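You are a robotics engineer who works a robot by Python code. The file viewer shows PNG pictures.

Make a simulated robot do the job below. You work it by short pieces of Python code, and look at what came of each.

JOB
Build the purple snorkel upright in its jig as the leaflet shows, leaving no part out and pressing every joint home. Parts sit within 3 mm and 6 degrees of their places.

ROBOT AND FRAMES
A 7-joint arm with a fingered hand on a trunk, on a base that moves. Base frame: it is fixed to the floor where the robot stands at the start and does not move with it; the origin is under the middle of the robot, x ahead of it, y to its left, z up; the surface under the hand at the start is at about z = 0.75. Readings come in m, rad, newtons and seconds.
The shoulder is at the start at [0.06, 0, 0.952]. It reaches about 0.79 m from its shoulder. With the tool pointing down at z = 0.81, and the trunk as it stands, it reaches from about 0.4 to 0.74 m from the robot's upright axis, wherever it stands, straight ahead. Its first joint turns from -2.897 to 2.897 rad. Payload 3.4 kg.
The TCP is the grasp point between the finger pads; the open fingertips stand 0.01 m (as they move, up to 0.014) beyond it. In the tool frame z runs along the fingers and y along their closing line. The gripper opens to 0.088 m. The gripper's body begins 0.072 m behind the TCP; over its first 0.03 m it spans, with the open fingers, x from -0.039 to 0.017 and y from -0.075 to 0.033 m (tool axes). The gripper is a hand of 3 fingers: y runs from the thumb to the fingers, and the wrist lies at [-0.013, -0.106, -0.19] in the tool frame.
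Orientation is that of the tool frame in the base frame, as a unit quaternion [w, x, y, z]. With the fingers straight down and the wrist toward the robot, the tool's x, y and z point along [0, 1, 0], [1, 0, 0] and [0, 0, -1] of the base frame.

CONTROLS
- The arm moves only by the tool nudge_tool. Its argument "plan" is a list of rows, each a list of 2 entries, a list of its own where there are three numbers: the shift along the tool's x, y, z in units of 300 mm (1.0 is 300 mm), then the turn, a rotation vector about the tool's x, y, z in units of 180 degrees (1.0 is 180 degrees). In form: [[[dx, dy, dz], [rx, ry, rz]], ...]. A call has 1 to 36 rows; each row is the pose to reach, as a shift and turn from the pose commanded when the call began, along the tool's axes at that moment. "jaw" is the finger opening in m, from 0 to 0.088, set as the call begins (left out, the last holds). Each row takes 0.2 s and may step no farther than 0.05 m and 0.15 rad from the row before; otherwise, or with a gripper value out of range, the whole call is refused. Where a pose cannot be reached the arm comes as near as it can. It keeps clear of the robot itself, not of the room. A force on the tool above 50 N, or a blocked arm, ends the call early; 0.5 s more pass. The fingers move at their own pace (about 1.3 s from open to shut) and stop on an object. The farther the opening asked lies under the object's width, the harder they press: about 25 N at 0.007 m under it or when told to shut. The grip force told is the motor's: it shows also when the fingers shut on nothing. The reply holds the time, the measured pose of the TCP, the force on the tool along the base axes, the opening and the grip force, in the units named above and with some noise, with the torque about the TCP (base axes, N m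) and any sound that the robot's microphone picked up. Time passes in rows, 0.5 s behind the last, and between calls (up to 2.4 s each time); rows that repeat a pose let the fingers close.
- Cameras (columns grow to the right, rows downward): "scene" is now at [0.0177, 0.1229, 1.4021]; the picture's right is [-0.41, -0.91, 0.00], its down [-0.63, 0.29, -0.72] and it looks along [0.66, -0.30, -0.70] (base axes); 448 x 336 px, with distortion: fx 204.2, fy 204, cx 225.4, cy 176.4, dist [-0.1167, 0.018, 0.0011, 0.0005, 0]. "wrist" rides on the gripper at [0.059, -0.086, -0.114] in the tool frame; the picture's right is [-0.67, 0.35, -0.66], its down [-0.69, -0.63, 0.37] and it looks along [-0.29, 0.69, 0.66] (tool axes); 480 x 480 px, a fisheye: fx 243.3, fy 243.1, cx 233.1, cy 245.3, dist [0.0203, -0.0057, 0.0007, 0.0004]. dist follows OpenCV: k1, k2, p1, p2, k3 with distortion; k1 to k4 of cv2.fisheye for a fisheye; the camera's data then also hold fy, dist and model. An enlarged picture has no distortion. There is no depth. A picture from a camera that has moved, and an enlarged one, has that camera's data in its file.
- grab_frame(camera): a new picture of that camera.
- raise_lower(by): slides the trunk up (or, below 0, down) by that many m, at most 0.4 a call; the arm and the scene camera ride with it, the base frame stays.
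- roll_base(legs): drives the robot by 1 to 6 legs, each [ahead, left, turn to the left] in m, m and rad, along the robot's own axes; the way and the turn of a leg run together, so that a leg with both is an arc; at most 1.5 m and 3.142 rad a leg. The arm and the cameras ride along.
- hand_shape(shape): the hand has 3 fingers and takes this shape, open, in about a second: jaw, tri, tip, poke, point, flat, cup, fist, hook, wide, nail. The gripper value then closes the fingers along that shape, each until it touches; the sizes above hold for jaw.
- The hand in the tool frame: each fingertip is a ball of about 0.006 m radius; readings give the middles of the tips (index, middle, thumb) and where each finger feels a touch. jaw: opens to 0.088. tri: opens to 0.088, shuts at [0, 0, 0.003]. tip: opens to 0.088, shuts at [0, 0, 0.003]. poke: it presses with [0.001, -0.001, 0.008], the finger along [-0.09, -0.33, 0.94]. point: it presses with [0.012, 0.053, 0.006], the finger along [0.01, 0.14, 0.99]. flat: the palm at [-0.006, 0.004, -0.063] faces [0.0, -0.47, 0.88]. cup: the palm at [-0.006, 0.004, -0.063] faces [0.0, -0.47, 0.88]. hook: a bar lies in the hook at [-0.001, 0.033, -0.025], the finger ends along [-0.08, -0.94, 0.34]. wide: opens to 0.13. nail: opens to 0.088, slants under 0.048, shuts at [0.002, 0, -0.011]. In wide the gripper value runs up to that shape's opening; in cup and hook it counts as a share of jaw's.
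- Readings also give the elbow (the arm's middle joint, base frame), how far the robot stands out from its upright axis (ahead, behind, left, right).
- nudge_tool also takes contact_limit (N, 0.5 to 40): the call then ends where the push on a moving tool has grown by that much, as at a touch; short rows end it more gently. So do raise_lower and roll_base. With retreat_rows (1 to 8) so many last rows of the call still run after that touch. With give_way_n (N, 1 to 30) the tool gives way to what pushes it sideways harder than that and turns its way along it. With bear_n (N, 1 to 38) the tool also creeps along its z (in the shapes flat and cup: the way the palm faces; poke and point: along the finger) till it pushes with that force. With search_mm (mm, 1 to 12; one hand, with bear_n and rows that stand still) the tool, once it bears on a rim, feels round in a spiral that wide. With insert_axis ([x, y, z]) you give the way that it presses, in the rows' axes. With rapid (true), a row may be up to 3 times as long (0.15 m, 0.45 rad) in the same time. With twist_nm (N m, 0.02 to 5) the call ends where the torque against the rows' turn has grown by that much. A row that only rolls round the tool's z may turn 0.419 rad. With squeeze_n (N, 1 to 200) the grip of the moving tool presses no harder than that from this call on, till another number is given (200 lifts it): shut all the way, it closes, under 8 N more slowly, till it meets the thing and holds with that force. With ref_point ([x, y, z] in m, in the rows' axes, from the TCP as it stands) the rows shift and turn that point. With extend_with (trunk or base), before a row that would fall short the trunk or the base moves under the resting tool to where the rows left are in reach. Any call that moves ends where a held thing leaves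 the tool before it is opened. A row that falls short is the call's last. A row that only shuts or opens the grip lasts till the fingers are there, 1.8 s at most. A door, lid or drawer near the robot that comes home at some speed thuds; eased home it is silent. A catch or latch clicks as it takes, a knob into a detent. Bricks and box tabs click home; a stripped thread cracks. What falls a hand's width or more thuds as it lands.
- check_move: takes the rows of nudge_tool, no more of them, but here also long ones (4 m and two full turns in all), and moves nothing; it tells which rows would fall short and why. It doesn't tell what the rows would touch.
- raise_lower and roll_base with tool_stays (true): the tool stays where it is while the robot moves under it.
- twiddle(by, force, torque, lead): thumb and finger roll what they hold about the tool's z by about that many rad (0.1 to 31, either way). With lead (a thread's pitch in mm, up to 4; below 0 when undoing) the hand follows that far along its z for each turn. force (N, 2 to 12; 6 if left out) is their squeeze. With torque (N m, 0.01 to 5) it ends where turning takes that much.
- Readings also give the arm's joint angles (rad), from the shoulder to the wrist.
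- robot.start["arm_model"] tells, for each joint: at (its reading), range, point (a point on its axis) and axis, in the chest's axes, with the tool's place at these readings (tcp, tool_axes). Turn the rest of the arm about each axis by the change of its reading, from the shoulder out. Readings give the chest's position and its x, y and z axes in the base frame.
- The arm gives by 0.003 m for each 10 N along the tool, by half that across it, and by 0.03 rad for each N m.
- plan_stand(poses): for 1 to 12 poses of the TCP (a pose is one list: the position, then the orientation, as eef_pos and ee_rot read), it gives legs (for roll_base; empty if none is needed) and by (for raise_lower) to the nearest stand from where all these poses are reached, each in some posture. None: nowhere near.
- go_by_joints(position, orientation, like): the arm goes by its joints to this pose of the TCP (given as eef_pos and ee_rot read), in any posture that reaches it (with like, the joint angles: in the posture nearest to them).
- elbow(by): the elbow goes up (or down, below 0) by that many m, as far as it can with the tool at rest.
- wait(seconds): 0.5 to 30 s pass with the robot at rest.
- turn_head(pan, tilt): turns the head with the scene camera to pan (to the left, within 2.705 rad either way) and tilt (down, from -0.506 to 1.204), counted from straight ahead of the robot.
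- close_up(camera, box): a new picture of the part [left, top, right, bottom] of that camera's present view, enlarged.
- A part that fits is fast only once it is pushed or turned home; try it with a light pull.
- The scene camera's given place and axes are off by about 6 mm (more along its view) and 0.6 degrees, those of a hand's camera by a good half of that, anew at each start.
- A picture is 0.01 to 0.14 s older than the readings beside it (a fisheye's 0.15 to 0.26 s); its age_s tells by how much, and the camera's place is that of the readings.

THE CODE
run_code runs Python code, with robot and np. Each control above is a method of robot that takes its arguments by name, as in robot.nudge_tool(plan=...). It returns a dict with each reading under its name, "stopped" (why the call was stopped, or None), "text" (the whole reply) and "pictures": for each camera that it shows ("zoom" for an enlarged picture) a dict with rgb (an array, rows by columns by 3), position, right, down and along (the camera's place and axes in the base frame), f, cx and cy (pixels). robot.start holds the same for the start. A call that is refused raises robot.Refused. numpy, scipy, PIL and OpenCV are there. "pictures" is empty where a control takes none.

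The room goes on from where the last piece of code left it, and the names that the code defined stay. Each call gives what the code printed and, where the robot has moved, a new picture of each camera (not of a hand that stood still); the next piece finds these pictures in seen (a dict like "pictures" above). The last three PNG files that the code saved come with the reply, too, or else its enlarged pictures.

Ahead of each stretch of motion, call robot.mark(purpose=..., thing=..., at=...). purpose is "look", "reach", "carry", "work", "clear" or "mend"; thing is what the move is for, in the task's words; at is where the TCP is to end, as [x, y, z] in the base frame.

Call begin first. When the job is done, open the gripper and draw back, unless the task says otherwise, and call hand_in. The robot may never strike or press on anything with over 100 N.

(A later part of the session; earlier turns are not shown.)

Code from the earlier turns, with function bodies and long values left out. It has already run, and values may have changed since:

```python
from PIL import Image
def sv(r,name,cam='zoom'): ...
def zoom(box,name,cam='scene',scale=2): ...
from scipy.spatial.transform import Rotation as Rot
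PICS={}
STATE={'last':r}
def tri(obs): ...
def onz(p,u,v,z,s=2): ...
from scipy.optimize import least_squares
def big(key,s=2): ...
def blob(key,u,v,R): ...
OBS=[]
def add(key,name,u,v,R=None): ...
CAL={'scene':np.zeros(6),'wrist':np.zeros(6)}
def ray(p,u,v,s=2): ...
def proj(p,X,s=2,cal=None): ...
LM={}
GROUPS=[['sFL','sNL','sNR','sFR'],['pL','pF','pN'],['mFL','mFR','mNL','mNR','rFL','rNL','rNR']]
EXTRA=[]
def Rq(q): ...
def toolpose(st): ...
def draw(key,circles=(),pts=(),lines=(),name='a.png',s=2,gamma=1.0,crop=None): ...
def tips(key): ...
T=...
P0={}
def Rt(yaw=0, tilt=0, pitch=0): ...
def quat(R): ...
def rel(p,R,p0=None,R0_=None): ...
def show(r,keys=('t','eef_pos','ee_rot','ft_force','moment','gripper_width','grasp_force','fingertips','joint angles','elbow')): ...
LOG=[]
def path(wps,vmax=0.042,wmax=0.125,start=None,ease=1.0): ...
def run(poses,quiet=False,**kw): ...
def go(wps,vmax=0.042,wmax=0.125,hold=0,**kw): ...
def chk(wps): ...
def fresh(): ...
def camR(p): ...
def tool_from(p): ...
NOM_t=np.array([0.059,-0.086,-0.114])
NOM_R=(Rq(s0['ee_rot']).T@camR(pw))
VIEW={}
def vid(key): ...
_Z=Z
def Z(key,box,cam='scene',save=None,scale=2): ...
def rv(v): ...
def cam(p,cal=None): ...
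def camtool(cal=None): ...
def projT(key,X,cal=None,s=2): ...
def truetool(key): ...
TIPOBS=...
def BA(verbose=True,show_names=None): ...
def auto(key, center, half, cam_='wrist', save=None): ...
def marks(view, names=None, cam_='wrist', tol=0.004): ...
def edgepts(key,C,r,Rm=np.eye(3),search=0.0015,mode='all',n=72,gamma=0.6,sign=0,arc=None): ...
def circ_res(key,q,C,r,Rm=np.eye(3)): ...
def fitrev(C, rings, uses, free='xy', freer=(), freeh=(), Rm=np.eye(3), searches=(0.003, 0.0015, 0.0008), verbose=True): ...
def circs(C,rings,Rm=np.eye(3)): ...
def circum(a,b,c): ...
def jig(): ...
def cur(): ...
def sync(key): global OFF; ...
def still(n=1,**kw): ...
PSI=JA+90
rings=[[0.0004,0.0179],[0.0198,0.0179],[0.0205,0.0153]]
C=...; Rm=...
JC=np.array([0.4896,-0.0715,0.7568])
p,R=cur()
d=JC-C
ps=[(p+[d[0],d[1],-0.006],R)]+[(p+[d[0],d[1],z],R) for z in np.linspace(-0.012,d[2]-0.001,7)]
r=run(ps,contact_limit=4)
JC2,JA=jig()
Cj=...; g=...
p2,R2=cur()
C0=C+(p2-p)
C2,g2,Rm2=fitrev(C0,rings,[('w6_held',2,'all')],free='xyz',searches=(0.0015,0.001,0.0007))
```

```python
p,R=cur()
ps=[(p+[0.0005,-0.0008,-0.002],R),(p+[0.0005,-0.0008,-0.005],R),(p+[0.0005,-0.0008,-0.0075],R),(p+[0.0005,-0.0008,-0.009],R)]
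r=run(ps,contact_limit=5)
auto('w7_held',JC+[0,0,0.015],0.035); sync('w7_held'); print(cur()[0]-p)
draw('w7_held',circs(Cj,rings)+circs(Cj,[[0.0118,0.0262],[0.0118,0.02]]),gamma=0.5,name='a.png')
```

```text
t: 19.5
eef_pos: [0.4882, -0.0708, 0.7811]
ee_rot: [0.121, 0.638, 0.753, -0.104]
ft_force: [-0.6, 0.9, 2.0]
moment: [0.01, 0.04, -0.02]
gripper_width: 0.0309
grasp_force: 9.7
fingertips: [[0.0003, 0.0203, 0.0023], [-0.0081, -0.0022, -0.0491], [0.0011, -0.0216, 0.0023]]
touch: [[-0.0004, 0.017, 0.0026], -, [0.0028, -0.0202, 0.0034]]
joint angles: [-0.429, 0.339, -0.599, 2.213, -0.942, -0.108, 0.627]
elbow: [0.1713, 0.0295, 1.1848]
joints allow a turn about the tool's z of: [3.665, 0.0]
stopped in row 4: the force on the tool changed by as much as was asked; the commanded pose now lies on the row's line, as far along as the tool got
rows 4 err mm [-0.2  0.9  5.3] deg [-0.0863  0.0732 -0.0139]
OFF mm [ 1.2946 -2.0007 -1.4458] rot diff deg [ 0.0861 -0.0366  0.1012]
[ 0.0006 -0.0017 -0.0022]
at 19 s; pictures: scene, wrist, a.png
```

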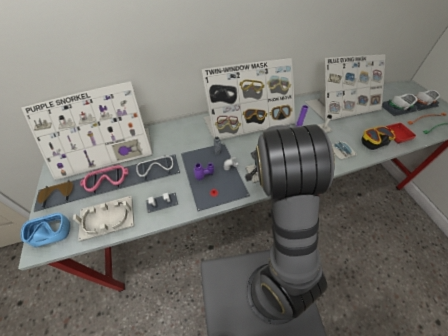

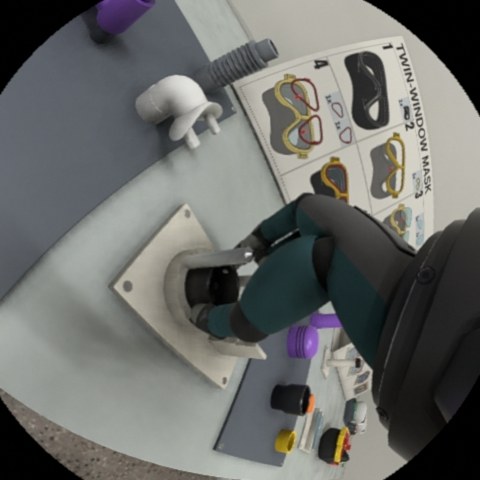

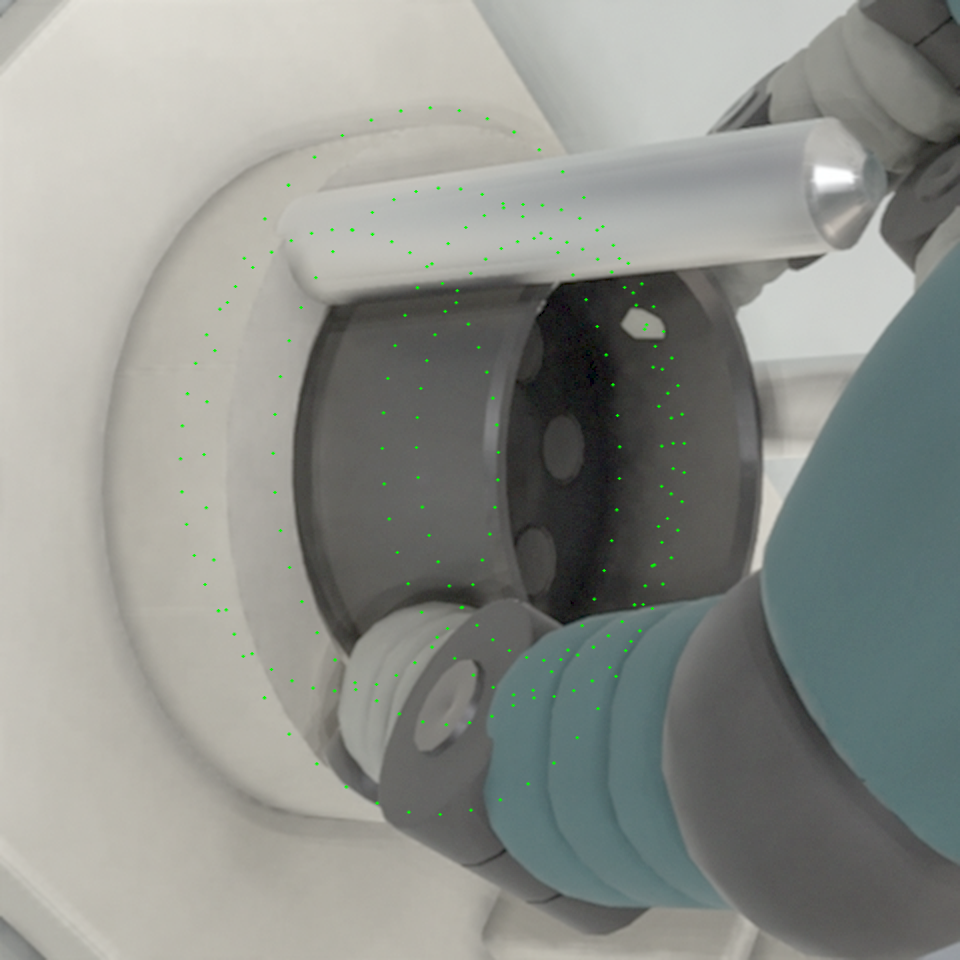

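```python
marks('w7',['sFL','sNL','sNR','mFR','rNL','rNR','mNR']); add('w7_held','pL',873,181)
def BA(verbose=False,sv=0.0012):
    names=sorted({o[1] for o in OBS}); views=sorted({vid(o[0]) for o in OBS})
    for n in names:
        if n not in LM:
            o=[o for o in OBS if o[1]==n][0]; LM[n]=onz(o[0],o[2],o[3],0.81 if n[0]=='p' else 0.755)
    x0=np.concatenate([CAL['scene'],CAL['wrist']]+[VIEW.get(v,np.zeros(6)) for v in views]+[LM[n] for n in names]); nv=12+6*len(views)
    UV=np.array([o[2:4] for o in OBS],float); NI=np.array([names.index(o[1]) for o in OBS]); VI=np.array([views.index(vid(o[0])) for o in OBS])
    CI=np.array([int(PICS[o[0]]['cam']=='wrist') for o in OBS]); PO=np.array([PICS[o[0]]['position'] for o in OBS]); PR=np.array([PICS[o[0]]['R'] for o in OBS])
    F=np.array([PICS[o[0]]['f'] for o in OBS]); CC=np.array([[PICS[o[0]]['cx'],PICS[o[0]]['cy']] for o in OBS])
    SG=np.array([np.hypot(0.7,2*PICS[o[0]]['f']*np.hypot(0.0003,(0.0003 if o[1][0]=='p' else 0.0001)/np.linalg.norm(LM[o[1]]-PICS[o[0]]['position']))) for o in OBS])
    def res(x):
        cal={'scene':x[:6],'wrist':x[6:12]}; V=x[12:nv].reshape(-1,6)
        X=x[nv:].reshape(-1,3); L=dict(zip(names,X))
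        c=x[:12].reshape(2,6)[CI]+V[VI]
        o=PO+np.einsum('nij,nj->ni',PR,c[:,:3]); R=PR@Rot.from_rotvec(c[:,3:]).as_matrix()
        d=np.einsum('ni,nij->nj',X[NI]-o,R); e=((CC+F[:,None]*d[:,:2]/d[:,2:])+0.5)*2-0.5-UV
        r=list((e/SG[:,None]).ravel())
        for key,i,u,v,sg in TIPOBS:
            p=PICS[key]; r+=list((projT(key,p['state']['fingertips'][i],cal)[0]-[u,v])/(sg*2*p['f']/0.16))
        r+=list(x[:6]/[.005,.005,.008,.01,.01,.01])+list(x[6:12]/[.003,.003,.004,.006,.006,.006])
        r+=list((V/([sv]*3+[.001]*3)).ravel())
        for g in GROUPS:
            g=[n for n in g if n in L]
            zs=np.array([L[n][2] for n in g]); r+=list((zs-zs.mean())/0.0001)
        for f in EXTRA: r+=list(f(cal,L))
        r+=list((X[:,2]-0.76)/0.2)
        return np.array(r)
    s=least_squares(res,x0,x_scale=1e-3,loss='soft_l1',f_scale=2,max_nfev=30)
    x=s.x; CAL['scene']=x[:6];CAL['wrist']=x[6:12]
    for i,v in enumerate(views): VIEW[v]=x[12+6*i:18+6*i]
    for i,n in enumerate(names): LM[n]=x[nv+3*i:nv+3+3*i]
    r=res(x)
    print('cost',round(s.cost,1),'rms',np.sqrt(np.mean(r[:2*len(OBS)]**2)).round(2),'cam in tool',camtool()[0],'jig',*jig(),'mat',LM['mFL'][2].round(4))
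    if verbose:
        print('scene',x[:6]*1e3,'wrist',x[6:12]*1e3,'tips',r[2*len(OBS):2*len(OBS)+2*len(TIPOBS)].round(1))
        for v in views:
            k=[o[0] for o in OBS if vid(o[0])==v][0]
            print(' ',v,(VIEW[v]*1e3).round(2), 'true-reading',((truetool(k)[0]-PICS[k]['state']['eef_pos'])*1e3).round(1) if v[0]=='w' else '')
    for i,o in enumerate(OBS):
        if np.hypot(*r[2*i:2*i+2])>2.5: print('  big',o,r[2*i:2*i+2])
BA(True)
for k,p in PICS.items():
    if p['cam']=='wrist':
        p.setdefault('pos_given',p['position'].copy()); p['position']=np.array(p['state']['eef_pos'])+p['R']@NOM_R.T@NOM_t
BA(True)
```

```text
[('sFL', [1.3, -1.7], 0.86), ('sNL', [0.6, -1.7], 0.95), ('sNR', [0.7, -2.7], 0.9), ('mFR', [3.4, -0.8], 0.87)]
cost 23.5 rms 0.41 cam in tool [ 0.0546 -0.0831 -0.1129] jig [ 0.4893 -0.0715  0.7567] -80.23213086517049 mat 0.7527
scene [-0.3264  1.22    4.4776 -5.5944 13.6716  4.7304] wrist [ 3.2469  1.5816  4.0177 -3.1036 -1.0767 -0.3429] tips [-0.7 -0.2 -0.9  0.6  0.1  2.   1.5 -0.6  0.4 -1.1]
  s2 [-0.02  0.07  0.1  -0.05  0.11  0.05] true-reading 
  w0 [ 0.39  1.2   0.9   0.14 -0.15 -0.03] true-reading [ 0.7  0.5 -1.7]
  w1 [-0.14 -0.59  0.09 -0.62  0.14 -0.12] true-reading [ 0.8  0.3 -1.7]
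  w2 [ 1.25 -0.38 -0.93 -0.13  0.5  -0.19] true-reading [1.9 0.4 0.4]
  w5 [-0.33  0.51  0.45  0.75 -0.13  0.53] true-reading [-0.2 -0.3 -0.6]
  w6 [ 0.49  0.25 -0.73  0.13 -0.18  0.5 ] true-reading [ 1.  -0.4 -2.7]
  w7 [-1.18 -0.93  0.09 -0.31 -0.17 -0.66] true-reading [ 1.3 -0.8 -2.4]
cost 23.5 rms 0.4 cam in tool [ 0.0544 -0.0832 -0.1129] jig [ 0.4883 -0.0713  0.7583] -80.14385682788465 mat 0.7544
scene [ 0.8378  1.0212  3.0101 -5.8309 12.2574  3.4452] wrist [ 3.3086  1.8243  4.0012 -1.6668 -1.8572 -1.2147] tips [-0.5 -0.2 -0.9  0.5  0.2  2.1  1.5 -0.7  0.5 -1. ]
  s2 [ 0.05  0.06  0.07 -0.06  0.1   0.03] true-reading 
  w0 [-0.45 -0.06  0.43  0.24 -0.36  0.02] true-reading [ 0.2  0.3 -0.6]
  w1 [-0.42 -0.24  0.01 -0.74  0.05 -0.19] true-reading [-0.1  0.3 -0.2]
  w2 [ 1.49 -0.98 -1.14 -0.04  0.58 -0.22] true-reading [0.5 0.5 2. ]
  w5 [ 0.38  0.72 -1.28  0.76 -0.02  0.51] true-reading [-1.1 -0.2  0.9]
  w6 [-0.72  0.27  0.7   0.12 -0.28  0.55] true-reading [ 0.1 -0.2 -1.1]
  w7 [-0.23  0.41  0.94 -0.37 -0.06 -0.68] true-reading [ 0.4 -0.7 -0.7]
at 19 s; pictures: 187_zoom.png, 189_zoom.png, 191_zoom.png
```

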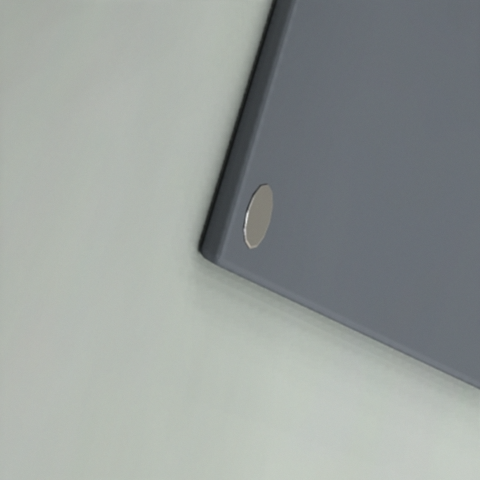

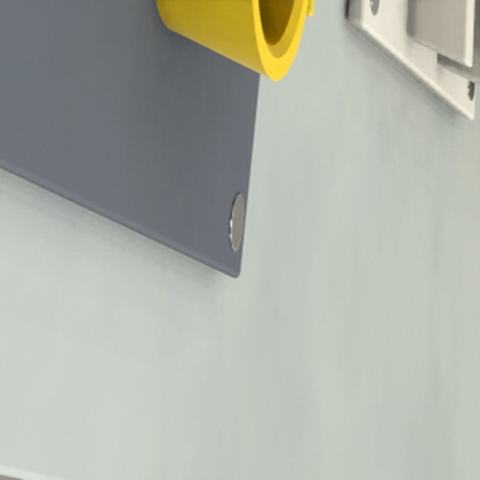

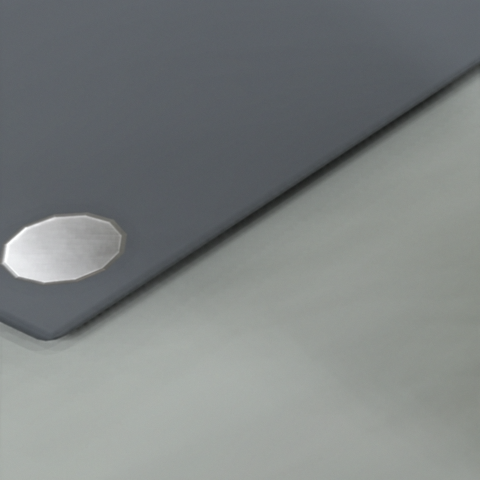

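```python
def Z(key,box,cam='scene',save=None,scale=2):
    p=_Z(key,box,cam,save,scale); p['key']=key; p['R']=camR(p)
    if cam=='wrist':
        p['pos_given']=p['position'].copy(); p['position']=np.array(p['state']['eef_pos'])+p['R']@NOM_R.T@NOM_t
    return p
JC2,JA=jig()
Cj,g,_=fitrev(JC2,[[0,0.0262],[0.0118,0.0262]],[(k,i,'near') for k in('w7_held','w6_jig','w5_cap','w1_jig','w0_jig','s2_jig') for i in(0,1)],free='xy',searches=(0.001,0.0007))
JC=Cj.copy()
for k in('w6_held','w7_held'):
    C2,g2,Rm2=fitrev(Cj+[0,0,0.008 if k[1]=='6' else 0.005],rings,[(k,2,'all')],free='z',searches=(0.003,0.0015,0.0007)); print(C2-Cj)
draw('w7_held',circs(C2,rings)[1:]+circs(Cj,[[0.0118,0.0262],[0.0118,0.02]]),gamma=0.5,name='a.png')
sync('w7_held'); p,R=cur(); print([ (p+R@np.array(t)-JC).round(4) for t in STATE['last']['fingertips']],[(p+R@np.array(t)-JC).round(4) for t in ([-0.0004, 0.017, 0.0026],[0.0028, -0.0202, 0.0034])])
```

```text
C [ 0.489  -0.0715  0.7583] rings [[0.0, 26.2], [11.8, 26.2]] axis [0. 0. 1.] med mm [(28, 0.16), (27, 0.08), (27, 0.14), (26, 0.18), (28, 0.12), (26, 0.07), (29, 0.07), (27, 0.18), (30, 0.08), (30, 0.04), (31, 0.06), (31, 0.08)]
C [ 0.489  -0.0715  0.7683] rings [[0.4, 17.9], [19.8, 17.9], [20.5, 15.3]] axis [0. 0. 1.] med mm [(56, 0.35)]
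[0.   0.   0.01]
C [ 0.489  -0.0715  0.7644] rings [[0.4, 17.9], [19.8, 17.9], [20.5, 15.3]] axis [0. 0. 1.] med mm [(56, 0.43)]
[0.     0.     0.0061]
OFF mm [ 0.3824 -0.6577 -0.7469] rot diff deg [ 0.0494 -0.0117  0.1047]
[array([0.0197, 0.0029, 0.0197]), array([-0.0037,  0.0074,  0.0712]), array([-0.0217, -0.0032,  0.0196])] [array([0.0166, 0.0017, 0.0197]), array([-0.0206, -0.0017,  0.018 ])]
at 19 s; pictures: a.png
```

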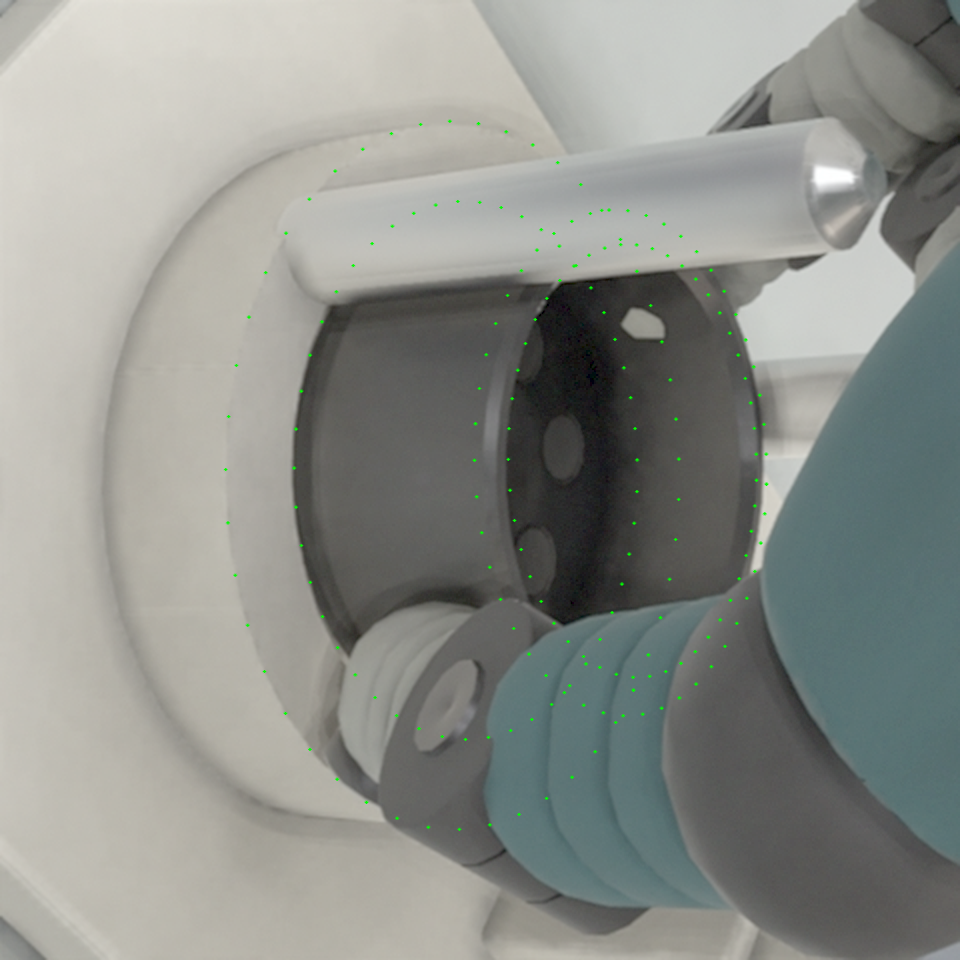

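```python
AM=robot.start['arm_model']; AT=np.array(AM['at']); APT=np.array(AM['point']); AAX=np.array(AM['axis']); AAX/=np.linalg.norm(AAX,axis=1)[:,None]; ARG=np.array(AM['range'])
ATR=np.array(AM['tool_axes']).T; U,_,Vt=np.linalg.svd(ATR); ATR=U@Vt
def fk(q,chest=None):
    R=np.eye(3); t=np.zeros(3); pts=[];axs=[]
    for i in range(7):
        pts.append(R@APT[i]+t); axs.append(R@AAX[i])
        Ri=rv(AAX[i]*(q[i]-AT[i])); ti=APT[i]-Ri@APT[i]; t=t+R@ti; R=R@Ri
    c=np.array(STATE['last']['chest position']) if chest is None else np.array(chest)
    return R@np.array(AM['tcp'])+t+c,R@ATR,np.array(pts)+c,np.array(axs)
def ik(p,R,q0,chest=None,it=200,qn=None):
    q=np.array(q0,float)
    for _ in range(it):
        pp,RR,pts,axs=fk(q,chest); e=np.r_[np.array(p)-pp,0.3*Rot.from_matrix(R@RR.T).as_rotvec()]
        if np.linalg.norm(e)<1e-5: break
        Jm=np.vstack([np.cross(axs,pp-pts).T,0.3*axs.T]); dq=Jm.T@np.linalg.solve(Jm@Jm.T+1e-4*np.eye(6),e)
        dq*=min(1,0.15/np.abs(dq).max()); q=np.clip(q+dq,ARG[:,0],ARG[:,1])
    pp,RR,pts,axs=fk(q,chest); Jm=np.vstack([np.cross(axs,pp-pts).T,0.3*axs.T])
    return q,np.linalg.norm(e),np.linalg.svd(Jm)[1][-1]
for l in LOG: print((fk(l['joint angles'],l['chest position'])[0]-l['eef_pos'])*1e3)
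q0=np.array([0.1,0.2,0,1.9,0,0.6,0])
for dz in(0,-0.06,-0.12):
    print('trunk',dz)
    for nm,p,R in [('jig',[0.489,-0.0715,0.785],Rt(10,-18)),('jig',[0.489,-0.0715,0.85],Rt(10,0)),('valve',[0.419,0.118,0.775],Rt(10,-18)),('body',[0.5,0.163,0.815],Rt(10)),('mouth',[0.53,0.055,0.78],Rt(10)),('hose',[0.62,0.078,0.82],Rt(10)),('hoseJ',[0.489,-0.0715,0.92],Rt(10)),('tube',[0.6735,-0.295,0.88],Rt(-25)),('tubeJ',[0.489,-0.0715,1.05],Rt(-10)),('top',[0.489,-0.0715,1.13],Rt(0))]:
        q,e,s=ik(p,R,q0,[0,0,0.9514+dz]); print('  ',nm,q.round(2),round(e,4),round(s,3))
```

```text
[ 0.0417 -0.2678 -0.5645]
[ 0.2311 -0.0853 -0.4081]
[-0.0323 -1.136  -0.3565]
[-0.0323 -0.936  -0.3565]
[-1.0882 -0.7182 -0.283 ]
[ 0.9039 -0.4727 -1.3802]
[ 0.8339 -1.4344 -1.6395]
trunk 0
   jig [-0.15  0.28 -0.31  2.22 -0.34 -0.05 -0.05] 0.0 0.028
   jig [ 0.48  0.16  0.19  2.07  0.68  0.41 -1.04] 0.0 0.052
   valve [-0.58  0.2  -0.05  2.35 -1.52  0.45  1.64] 0.0 0.05
   body [-0.46  0.3  -0.09  2.01 -0.47  0.21  0.63] 0.0 0.04
   mouth [ 0.09  0.41  0.18  2.    0.06  0.09 -0.19] 0.0 0.046
   hose [-0.02  0.62  0.11  1.51 -0.03  0.37 -0.06] 0.0 0.082
   hoseJ [ 0.34  0.04  0.03  1.96  0.51  0.6  -0.82] 0.0 0.075
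   tube [ 0.46  1.27 -0.13  0.18  0.16  1.03 -0.05] 0.0101 0.006
   tubeJ [ 0.15 -0.07 -0.05  1.66  0.01  0.9  -0.03] 0.0 0.105
   top [ 0.2   0.02 -0.05  1.3   0.17  1.19 -0.27] 0.0 0.09
trunk -0.06
   jig [ 0.08  0.11 -0.06  2.18 -0.29  0.16 -0.15] 0.0 0.023
   jig [ 0.35  0.06  0.05  1.98  0.53  0.58 -0.85] 0.0 0.072
   valve [-0.33  0.02  0.2   2.32 -1.13  0.52  1.19] 0.0 0.06
   body [-0.28  0.18  0.11  1.95 -0.37  0.4   0.5 ] 0.0 0.055
   mouth [ 0.07  0.27  0.16  1.96  0.1   0.27 -0.2 ] 0.0 0.047
   hose [-0.02  0.53  0.11  1.45 -0.02  0.53 -0.06] 0.0 0.091
   hoseJ [ 0.29 -0.01 -0.02  1.82  0.41  0.78 -0.69] 0.0 0.094
   tube [ 0.46  1.22 -0.15  0.1   0.17  1.14 -0.04] 0.0216 0.013
   tubeJ [ 0.15 -0.02 -0.05  1.42  0.02  1.1  -0.03] 0.0 0.097
   top [ 0.21  0.16 -0.06  0.92  0.17  1.43 -0.23] 0.0 0.061
trunk -0.12
   jig [ 0.12 -0.01 -0.02  2.09 -0.15  0.35 -0.3 ] 0.0 0.044
   jig [ 0.29 -0.   -0.01  1.85  0.42  0.75 -0.71] 0.0 0.091
   valve [-0.23 -0.12  0.29  2.24 -0.79  0.61  0.82] 0.0 0.073
   body [-0.21  0.1   0.18  1.84 -0.26  0.57  0.38] 0.0 0.073
   mouth [ 0.05  0.17  0.13  1.89  0.1   0.45 -0.18] 0.0 0.061
   hose [-0.02  0.48  0.11  1.33 -0.02  0.7  -0.06] 0.0 0.089
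   hoseJ [ 0.27 -0.02 -0.04  1.64  0.34  0.96 -0.6 ] 0.0 0.106
   tube [ 0.46  1.13 -0.15  0.1   0.17  1.2  -0.04] 0.0381 0.013
   tubeJ [ 0.15  0.08 -0.05  1.1   0.02  1.32 -0.03] 0.0 0.075
   top [ 0.21  0.51 -0.3   0.17  0.42  1.83 -0.19] 0.0144 0.007
at 19 s; pictures: none, as the robot has not moved
```

```python
T['valve'].append(('w1_left',68,712))
X,e=tri(T['valve'][:2]); print(X,e); P0['valve']=X
ZM=LM['mFL'][2]
p,R=cur()
robot.mark(purpose='clear',thing='black purge cap',at=list(map(float,p+[0,0,0.08])))
r=run([(p,R)],jaw=0.042,quiet=True); print(r['gripper_width'],r['ft_force'],r['text'][-200:])
robot.mark(purpose='reach',thing='red valve',at=[float(X[0]),float(X[1]),0.775])
RV=Rt(5,-18)
wp=[(p+[0,0,0.03],R),(p+[0,0,0.065],R),(p+[-0.015,0.04,0.125],R),([X[0],X[1]+0.001,0.945],RV)]
r=go(wp,vmax=0.04)
r=robot.raise_lower(by=-0.13); STATE['last']=r; show(r)
```

```text
[0.4181 0.1181 0.775 ] [0.0, 0.0]
0.0414 [0.1, -1.0, -0.1] , -0.004]
stands out: [0.532, 0.245, 0.238, 0.236]
chest position: [-0.0003, 0.0004, 0.9512]
chest axes: [[1.0, 0.0, 0.0003], [0.0, 1.0, -0.0005], [-0.0003, 0.0005, 1.0]]
head pan, tilt: [-0.15, 0.92]
t: 23.7
eef_pos: [0.4192, 0.1171, 0.9467]
ee_rot: [0.117, 0.666, 0.73, -0.104]
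ft_force: [-0.3, -0.4, 0.6]
moment: [-0.02, -0.02, 0.02]
gripper_width: 0.0414
grasp_force: 0.1
fingertips: [[0.0008, 0.0267, 0.0027], [-0.0083, -0.0028, -0.04], [-0.0001, -0.028, 0.002]]
joint angles: [0.539, -0.307, 0.955, 2.115, -0.339, 0.695, 0.471]
elbow: [0.0258, 0.054, 1.206]
joints allow a turn about the tool's z of: [2.269, -2.793]
rows 10 err mm [ 1.499  -2.6916  0.9531] deg [ 0.0184 -0.2285  0.2861]
t: 25.9
eef_pos: [0.4186, 0.117, 0.8167]
ee_rot: [0.115, 0.665, 0.73, -0.104]
ft_force: [-0.5, -0.6, -0.1]
moment: [-0.01, -0.02, -0.01]
gripper_width: 0.0414
grasp_force: 0.0
fingertips: [[0.0008, 0.0267, 0.0027], [-0.0083, -0.0028, -0.04], [-0.0001, -0.028, 0.002]]
joint angles: [0.538, -0.312, 0.951, 2.117, -0.328, 0.695, 0.461]
elbow: [0.0231, 0.0556, 1.0773]
at 26 s; pictures: scene, wrist
```

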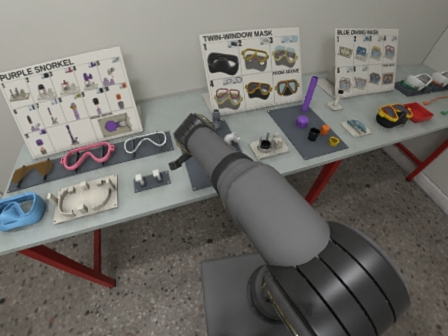

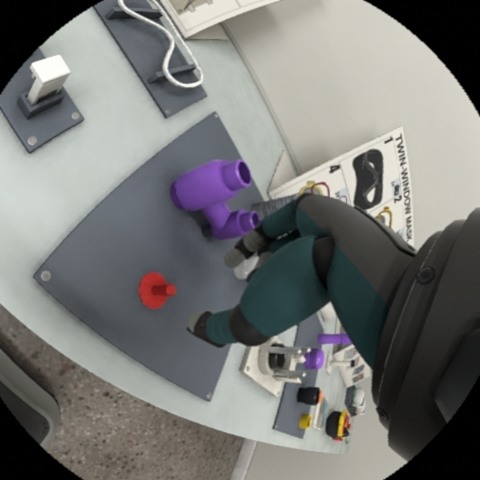

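```python
marks('w8'); marks('s8',cam_='scene')
BA(); ZM=LM['mFL'][2]
auto('w8_valve',P0['valve']-[0,0,0.01],0.025); sync('w8_valve')
auto('w8_body',[0.501,0.145,0.79],0.06); auto('s8_jig',JC+[0,0,0.02],0.05,cam_='scene'); auto('w8_jig',JC+[0,0,0.02],0.05)
C,g,_=fitrev([0.4181,0.1181,ZM],[[0.0005,0.014],[0.002,0.0135],[0.0205,0.004]],[('w8_valve',0,'near'),('w8_valve',1,'far'),('w8_valve',2,'far'),('w0_body',0,'near'),('w0_body',1,'far'),('w0_body',2,'far'),('s2_valve',0,'near'),('s2_valve',1,'far'),('w1_left',1,'far')],free='xy',freer=(0,1,2),freeh=(1,2))
VAL=C.copy(); VR=g
draw('w8_valve',circs(C,g+[[0.0125,0.0046]]),name='a.png')
Cj,g,_=fitrev(jig()[0],[[0,0.0262],[0.0118,0.0262]],[(k,i,'near') for k in('w7_held','w6_jig','w5_cap','w1_jig','w0_jig','s2_jig') for i in(0,1)],free='xy',searches=(0.001,0.0007)); JC=Cj.copy()
draw('s8_jig',circs(JC,rings[1:]+[[0.0118,0.0262]]),name='b.png',gamma=0.6); Image.fromarray(big('w8_body')).save('c.png')
```

```text
[('mFL', [-1.7, -0.5], 0.91), ('sNL', [-1.3, 0.1], 0.92), ('sNR', [-1.2, 0.4], 0.93), ('uF', [-1.3, -0.4], 0.88), ('uN', [-1.7, -0.8], 0.87)]
[('mFR', [0.5, -0.0], 0.85), ('mNL', [0.9, -0.0], 0.95), ('rFL', [0.5, -0.2], 0.93), ('sFL', [0.7, 0.0], 0.95), ('sNL', [1.0, 0.0], 0.96), ('sNR', [0.8, 0.0], 0.97), ('tFL', [0.5, -0.1], 0.94), ('tNL', [0.7, -0.4], 0.95), ('uF', [0.7, 0.3], 0.88), ('uN', [0.7, 0.2], 0.91)]
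cost 26.5 rms 0.4 cam in tool [ 0.0542 -0.0832 -0.1128] jig [ 0.4882 -0.0714  0.7583] -80.0860905954636 mat 0.7543
OFF mm [0.6883 0.4486 0.3956] rot diff deg [-0.0006 -0.0444 -0.0321]
C [0.4176 0.1181 0.7543] rings [[0.5, 14.1], [0.8, 14.2], [20.8, 4.4]] axis [0. 0. 1.] med mm [(30, 0.05), (35, 0.04), (33, 0.02), (32, 0.15), (30, 0.09), (33, 0.01), (32, 0.21), (29, 0.26), (24, 0.04)]
C [ 0.4889 -0.0716  0.7583] rings [[0.0, 26.2], [11.8, 26.2]] axis [0. 0. 1.] med mm [(28, 0.16), (27, 0.08), (27, 0.13), (26, 0.18), (28, 0.11), (26, 0.07), (29, 0.05), (27, 0.19), (30, 0.07), (30, 0.04), (31, 0.08), (31, 0.07)]
at 26 s; pictures: a.png, b.png, c.png
```

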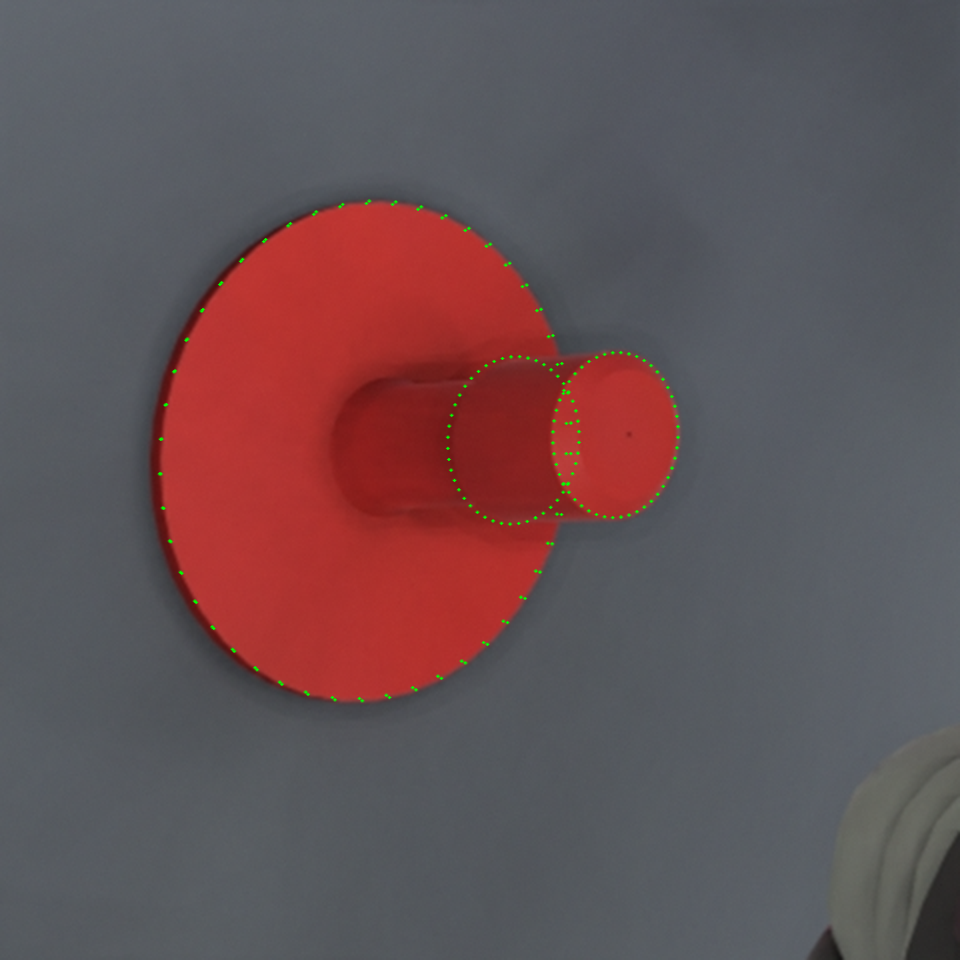

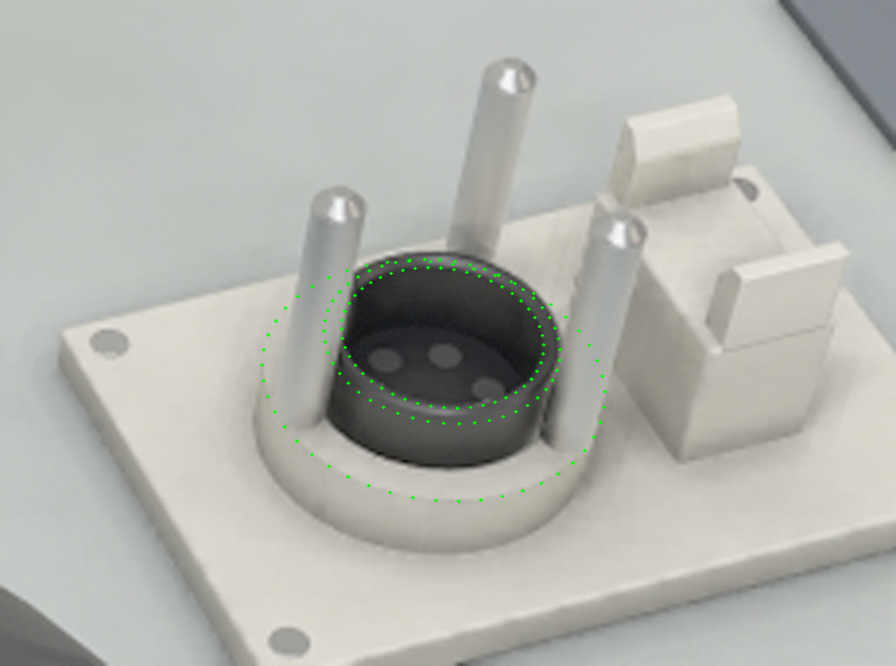

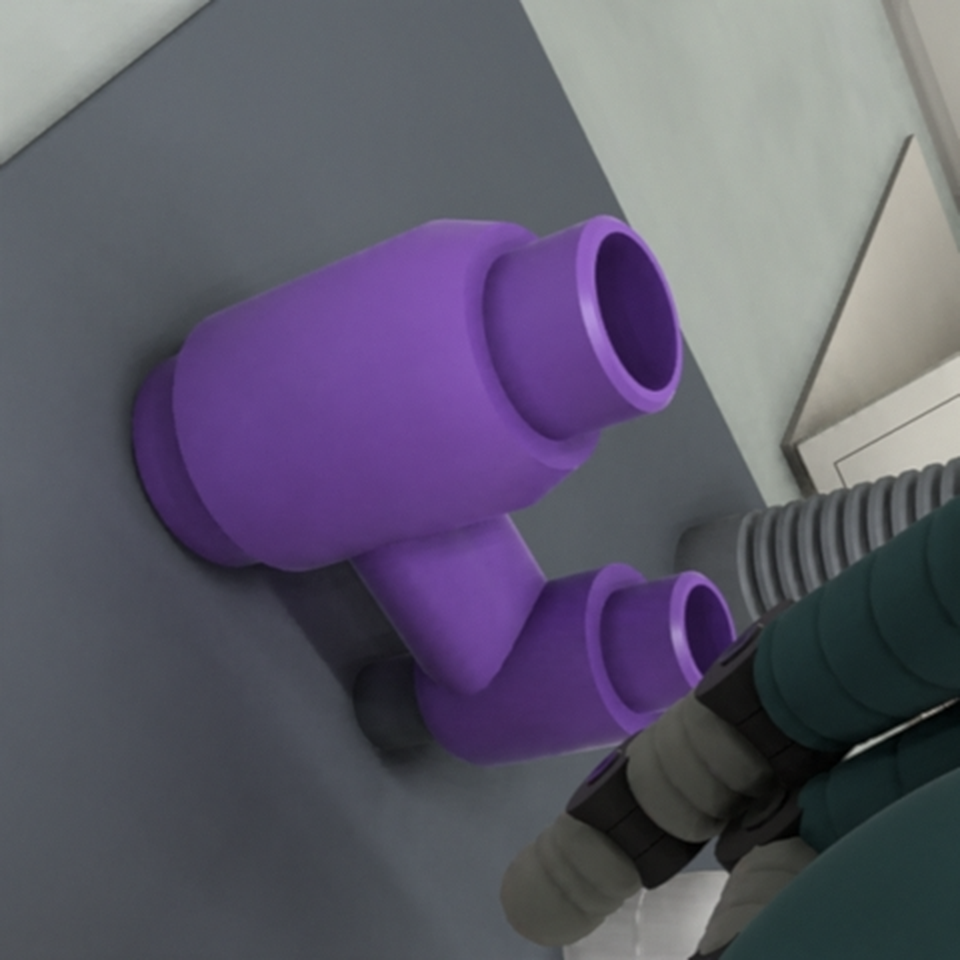

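```python
R=RV; G=VAL+[0,0,0.0178]-R@[0.0005,-0.0003,0.003]
robot.mark(purpose='reach',thing='red valve',at=list(map(float,G)))
r=go([(G+[0,0,0.02],R),(G,R)],vmax=0.018,jaw=0.022,hold=1)
auto('w9_valve',VAL+[0,0,0.012],0.03); draw('w9_valve',circs(VAL,VR),pts=tips('w9_valve'),name='a.png')
C,g,_=fitrev(VAL,VR,[('w9_valve',0,'near'),('w9_valve',2,'far')],free='xy'); p,R=cur(); print(R.T@(C+[0,0,0.0178]-p))
```

```text
t: 27.4
eef_pos: [0.4195, 0.1209, 0.7733]
ee_rot: [0.115, 0.67, 0.726, -0.104]
ft_force: [-0.3, 0.2, 0.0]
moment: [0.0, -0.01, 0.02]
gripper_width: 0.0224
grasp_force: 0.0
fingertips: [[0.0011, 0.0147, 0.0033], [-0.0083, -0.0028, -0.04], [-0.0002, -0.0185, 0.003]]
joint angles: [0.672, -0.26, 1.134, 2.197, -0.471, 0.593, 0.654]
elbow: [0.0394, 0.0557, 1.0767]
joints allow a turn about the tool's z of: [2.618, -3.142]
rows 5 err mm [ 2.3478  2.7712 -1.4304] deg [ 0.1757 -0.163  -0.3776]
C [0.4186 0.1191 0.7543] rings [[0.5, 14.1], [0.8, 14.2], [20.8, 4.4]] axis [0. 0. 1.] med mm [(30, 0.04), (34, 0.09)]
[-0.0015 -0.0018  0.0021]
at 27 s; pictures: scene, wrist, a.png
```

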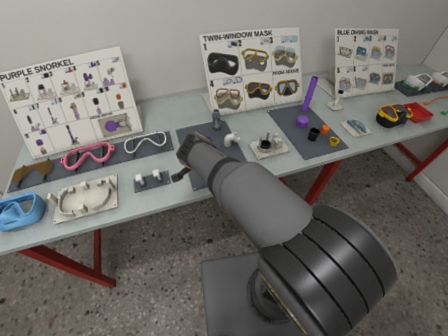

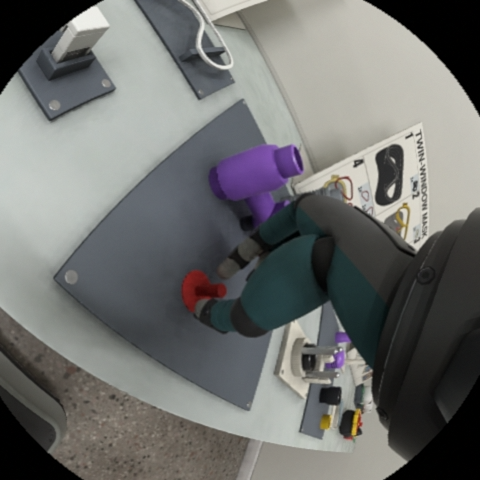

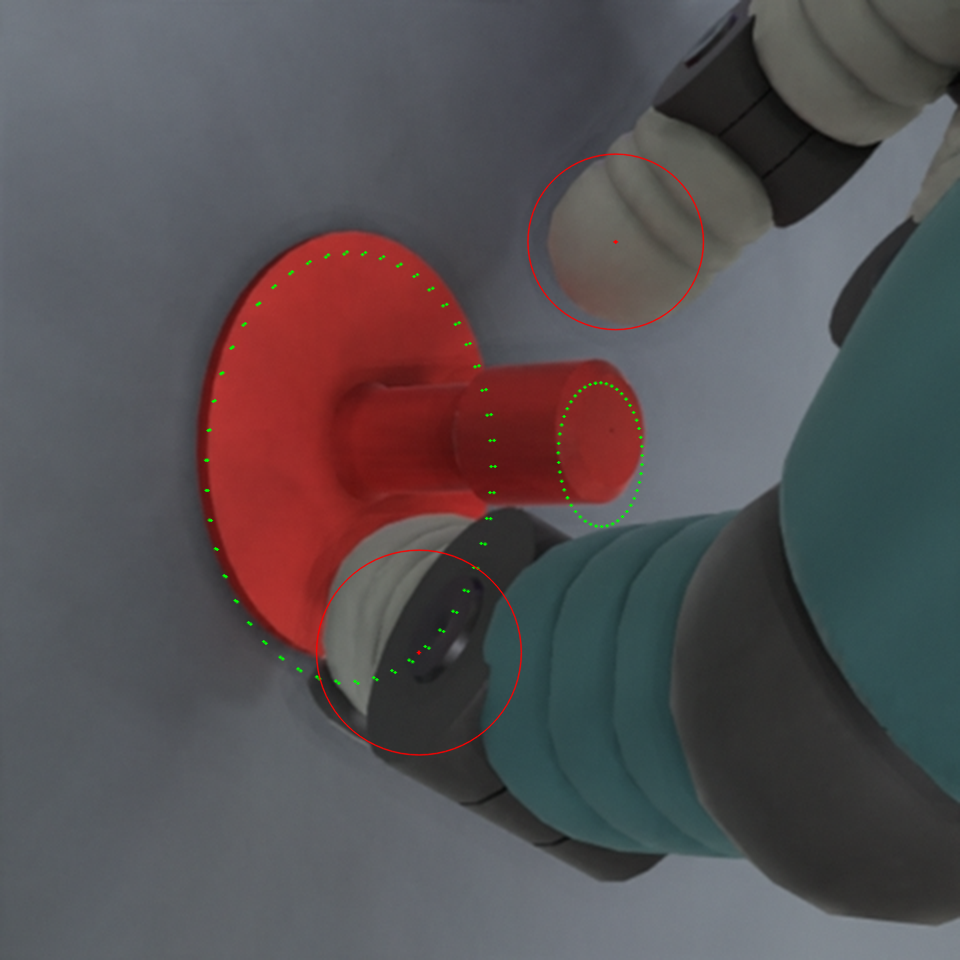

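```python
p,R=cur(); k_t=R.T@(C+[0,0,0.0178]-p); dt=k_t-np.array([0.0005,-0.0012,0.003]); print(dt)
r=run([(p+R@dt,R)]*2)
auto('w10_valve',VAL+[0,0,0.012],0.03)
C,g,_=fitrev(C,VR,[('w10_valve',0,'near'),('w10_valve',2,'far')],free='xy'); p,R=cur(); k_t=R.T@(C+[0,0,0.0178]-p); print(k_t)
if abs(k_t[0]-0.0005)<0.0009:
    r=still(1,jaw=0.0,squeeze_n=7)
auto('w11_valve',VAL+[0,0,0.012],0.03); draw('w11_valve',circs(C,VR),pts=tips('w11_valve'),name='a.png')
```

```text
[-0.002  -0.0006 -0.0009]
t: 28.0
eef_pos: [0.4171, 0.1179, 0.7744]
ee_rot: [0.115, 0.67, 0.726, -0.104]
ft_force: [-0.6, 0.6, -0.6]
moment: [-0.01, 0.01, 0.0]
gripper_width: 0.0218
grasp_force: 0.2
fingertips: [[0.001, 0.0168, 0.0034], [-0.0079, -0.0027, -0.0386], [-0.0002, -0.0185, 0.003]]
joint angles: [0.649, -0.271, 1.105, 2.203, -0.454, 0.592, 0.634]
elbow: [0.0364, 0.0572, 1.0782]
joints allow a turn about the tool's z of: [2.618, -3.142]
rows 2 err mm [-1.9632 -1.2861 -0.3354] deg [0. 0. 0.]
C [0.417  0.1172 0.7543] rings [[0.5, 14.1], [0.8, 14.2], [20.8, 4.4]] axis [0. 0. 1.] med mm [(30, 0.03), (33, 0.08)]
[-0.0003 -0.0009  0.0029]
t: 29.4
eef_pos: [0.4172, 0.1177, 0.7743]
ee_rot: [0.115, 0.67, 0.726, -0.104]
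ft_force: [-0.2, -0.3, -0.4]
mean force: [-0.04, 0.04, -0.02]
moment: [-0.01, -0.04, 0.04]
gripper_width: 0.0073
grasp_force: 7.4
fingertips: [[0.0011, 0.0102, 0.0033], [-0.0074, -0.0029, -0.0422], [0.0002, -0.0069, 0.0015]]
touch: [[0.0008, 0.0053, 0.0022], -, [0.0003, -0.003, 0.0019]]
joint angles: [0.651, -0.271, 1.105, 2.203, -0.454, 0.592, 0.634]
elbow: [0.0364, 0.0572, 1.0782]
joints allow a turn about the tool's z of: [2.618, -3.142]
rows 1 err mm [ 0.1 -0.2 -0.1] deg [0. 0. 0.]
at 29 s; pictures: scene, wrist, a.png
```

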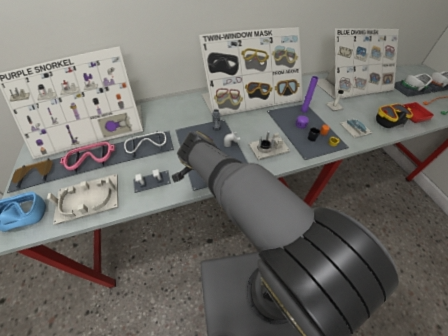

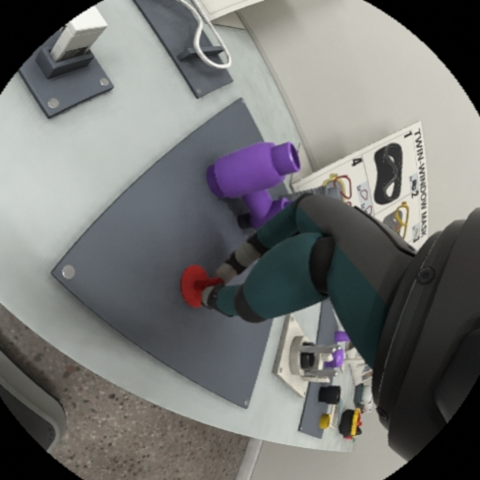

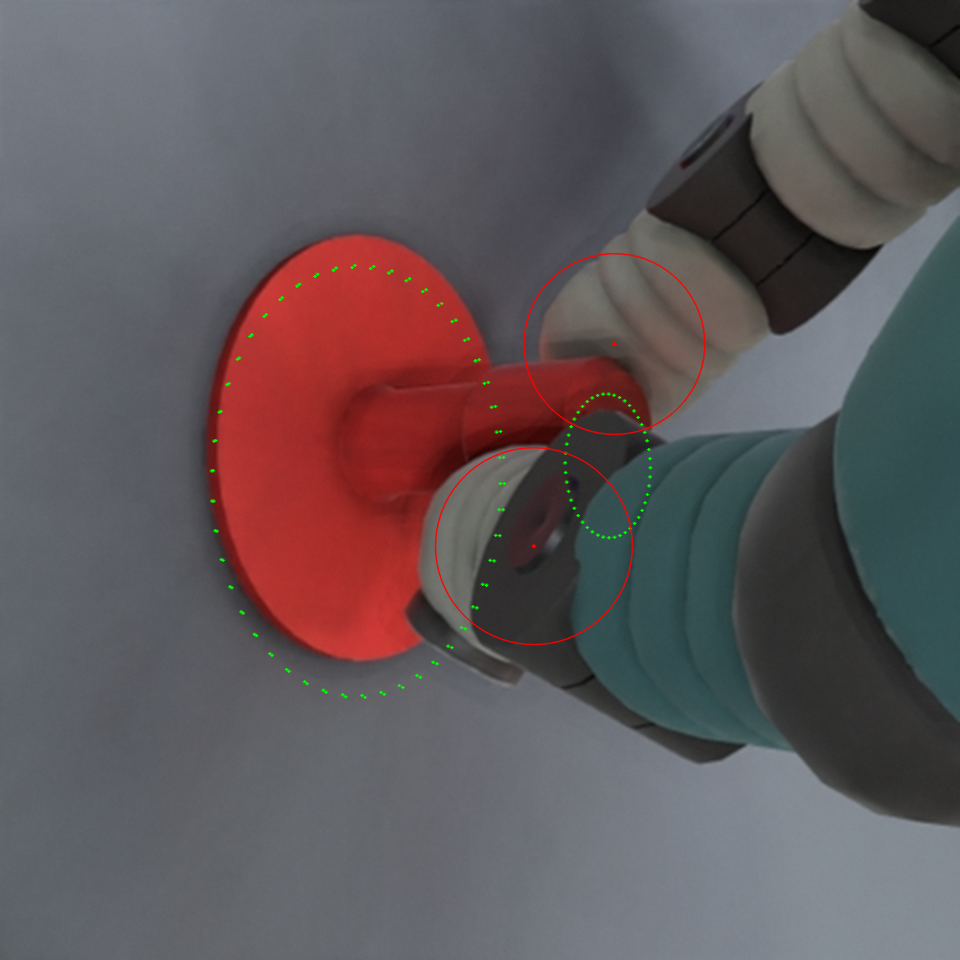

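```python
p,R=cur(); RJ=Rt(PSI,-18)
robot.mark(purpose='carry',thing='red valve',at=[float(JC[0]),float(JC[1]),0.787])
wp=[(p+[0,0,0.035],R),(p+[0.012,-0.05,0.085],Rt(6,-18)),([JC[0]-0.012,JC[1]+0.035,0.862],RJ),([JC[0]-0.001,JC[1]+0.001,0.838],RJ)]
r=go(wp,hold=1)
marks('w12',['sFL','sNL','sNR','mFR','mFL','rNL','mNR','tFL','tNL']); auto('w12_jig',[JC[0],JC[1],0.80],0.055,save='a.png'); auto('s12_jig',[JC[0],JC[1],0.80],0.06,cam_='scene',save='b.png');
```

```text
t: 32.2
eef_pos: [0.4858, -0.0703, 0.8372]
ee_rot: [0.119, 0.635, 0.757, -0.101]
ft_force: [0.3, 0.2, -0.6]
moment: [0.0, -0.02, -0.03]
gripper_width: 0.0067
grasp_force: 7.1
fingertips: [[0.0012, 0.0091, 0.0029], [-0.0073, -0.0021, -0.0499], [0.0002, -0.0069, 0.0015]]
touch: [[0.0007, 0.0062, 0.0024], -, [0.0, -0.0033, 0.0023]]
joint angles: [0.435, -0.094, 0.283, 1.97, -0.037, 0.559, -0.398]
elbow: [0.0715, 0.0049, 1.0835]
joints allow a turn about the tool's z of: [2.618, -2.094]
rows 9 err mm [-1.4149  0.7457 -0.4044] deg [0.0286 0.1087 0.2841]
[('sFL', [-0.5, 0.9], 0.91), ('sNL', [-0.2, 0.9], 0.96), ('sNR', [-0.2, 1.4], 0.94), ('mFR', [-0.9, 0.8], 0.89), ('mFL', [-1.0, 0.2], 0.8), ('tFL', [-0.5, 3.0], 0.91), ('tNL', [-0.2, 3.4], 0.89)]
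at 32 s; pictures: scene, wrist, a.png, b.png
```

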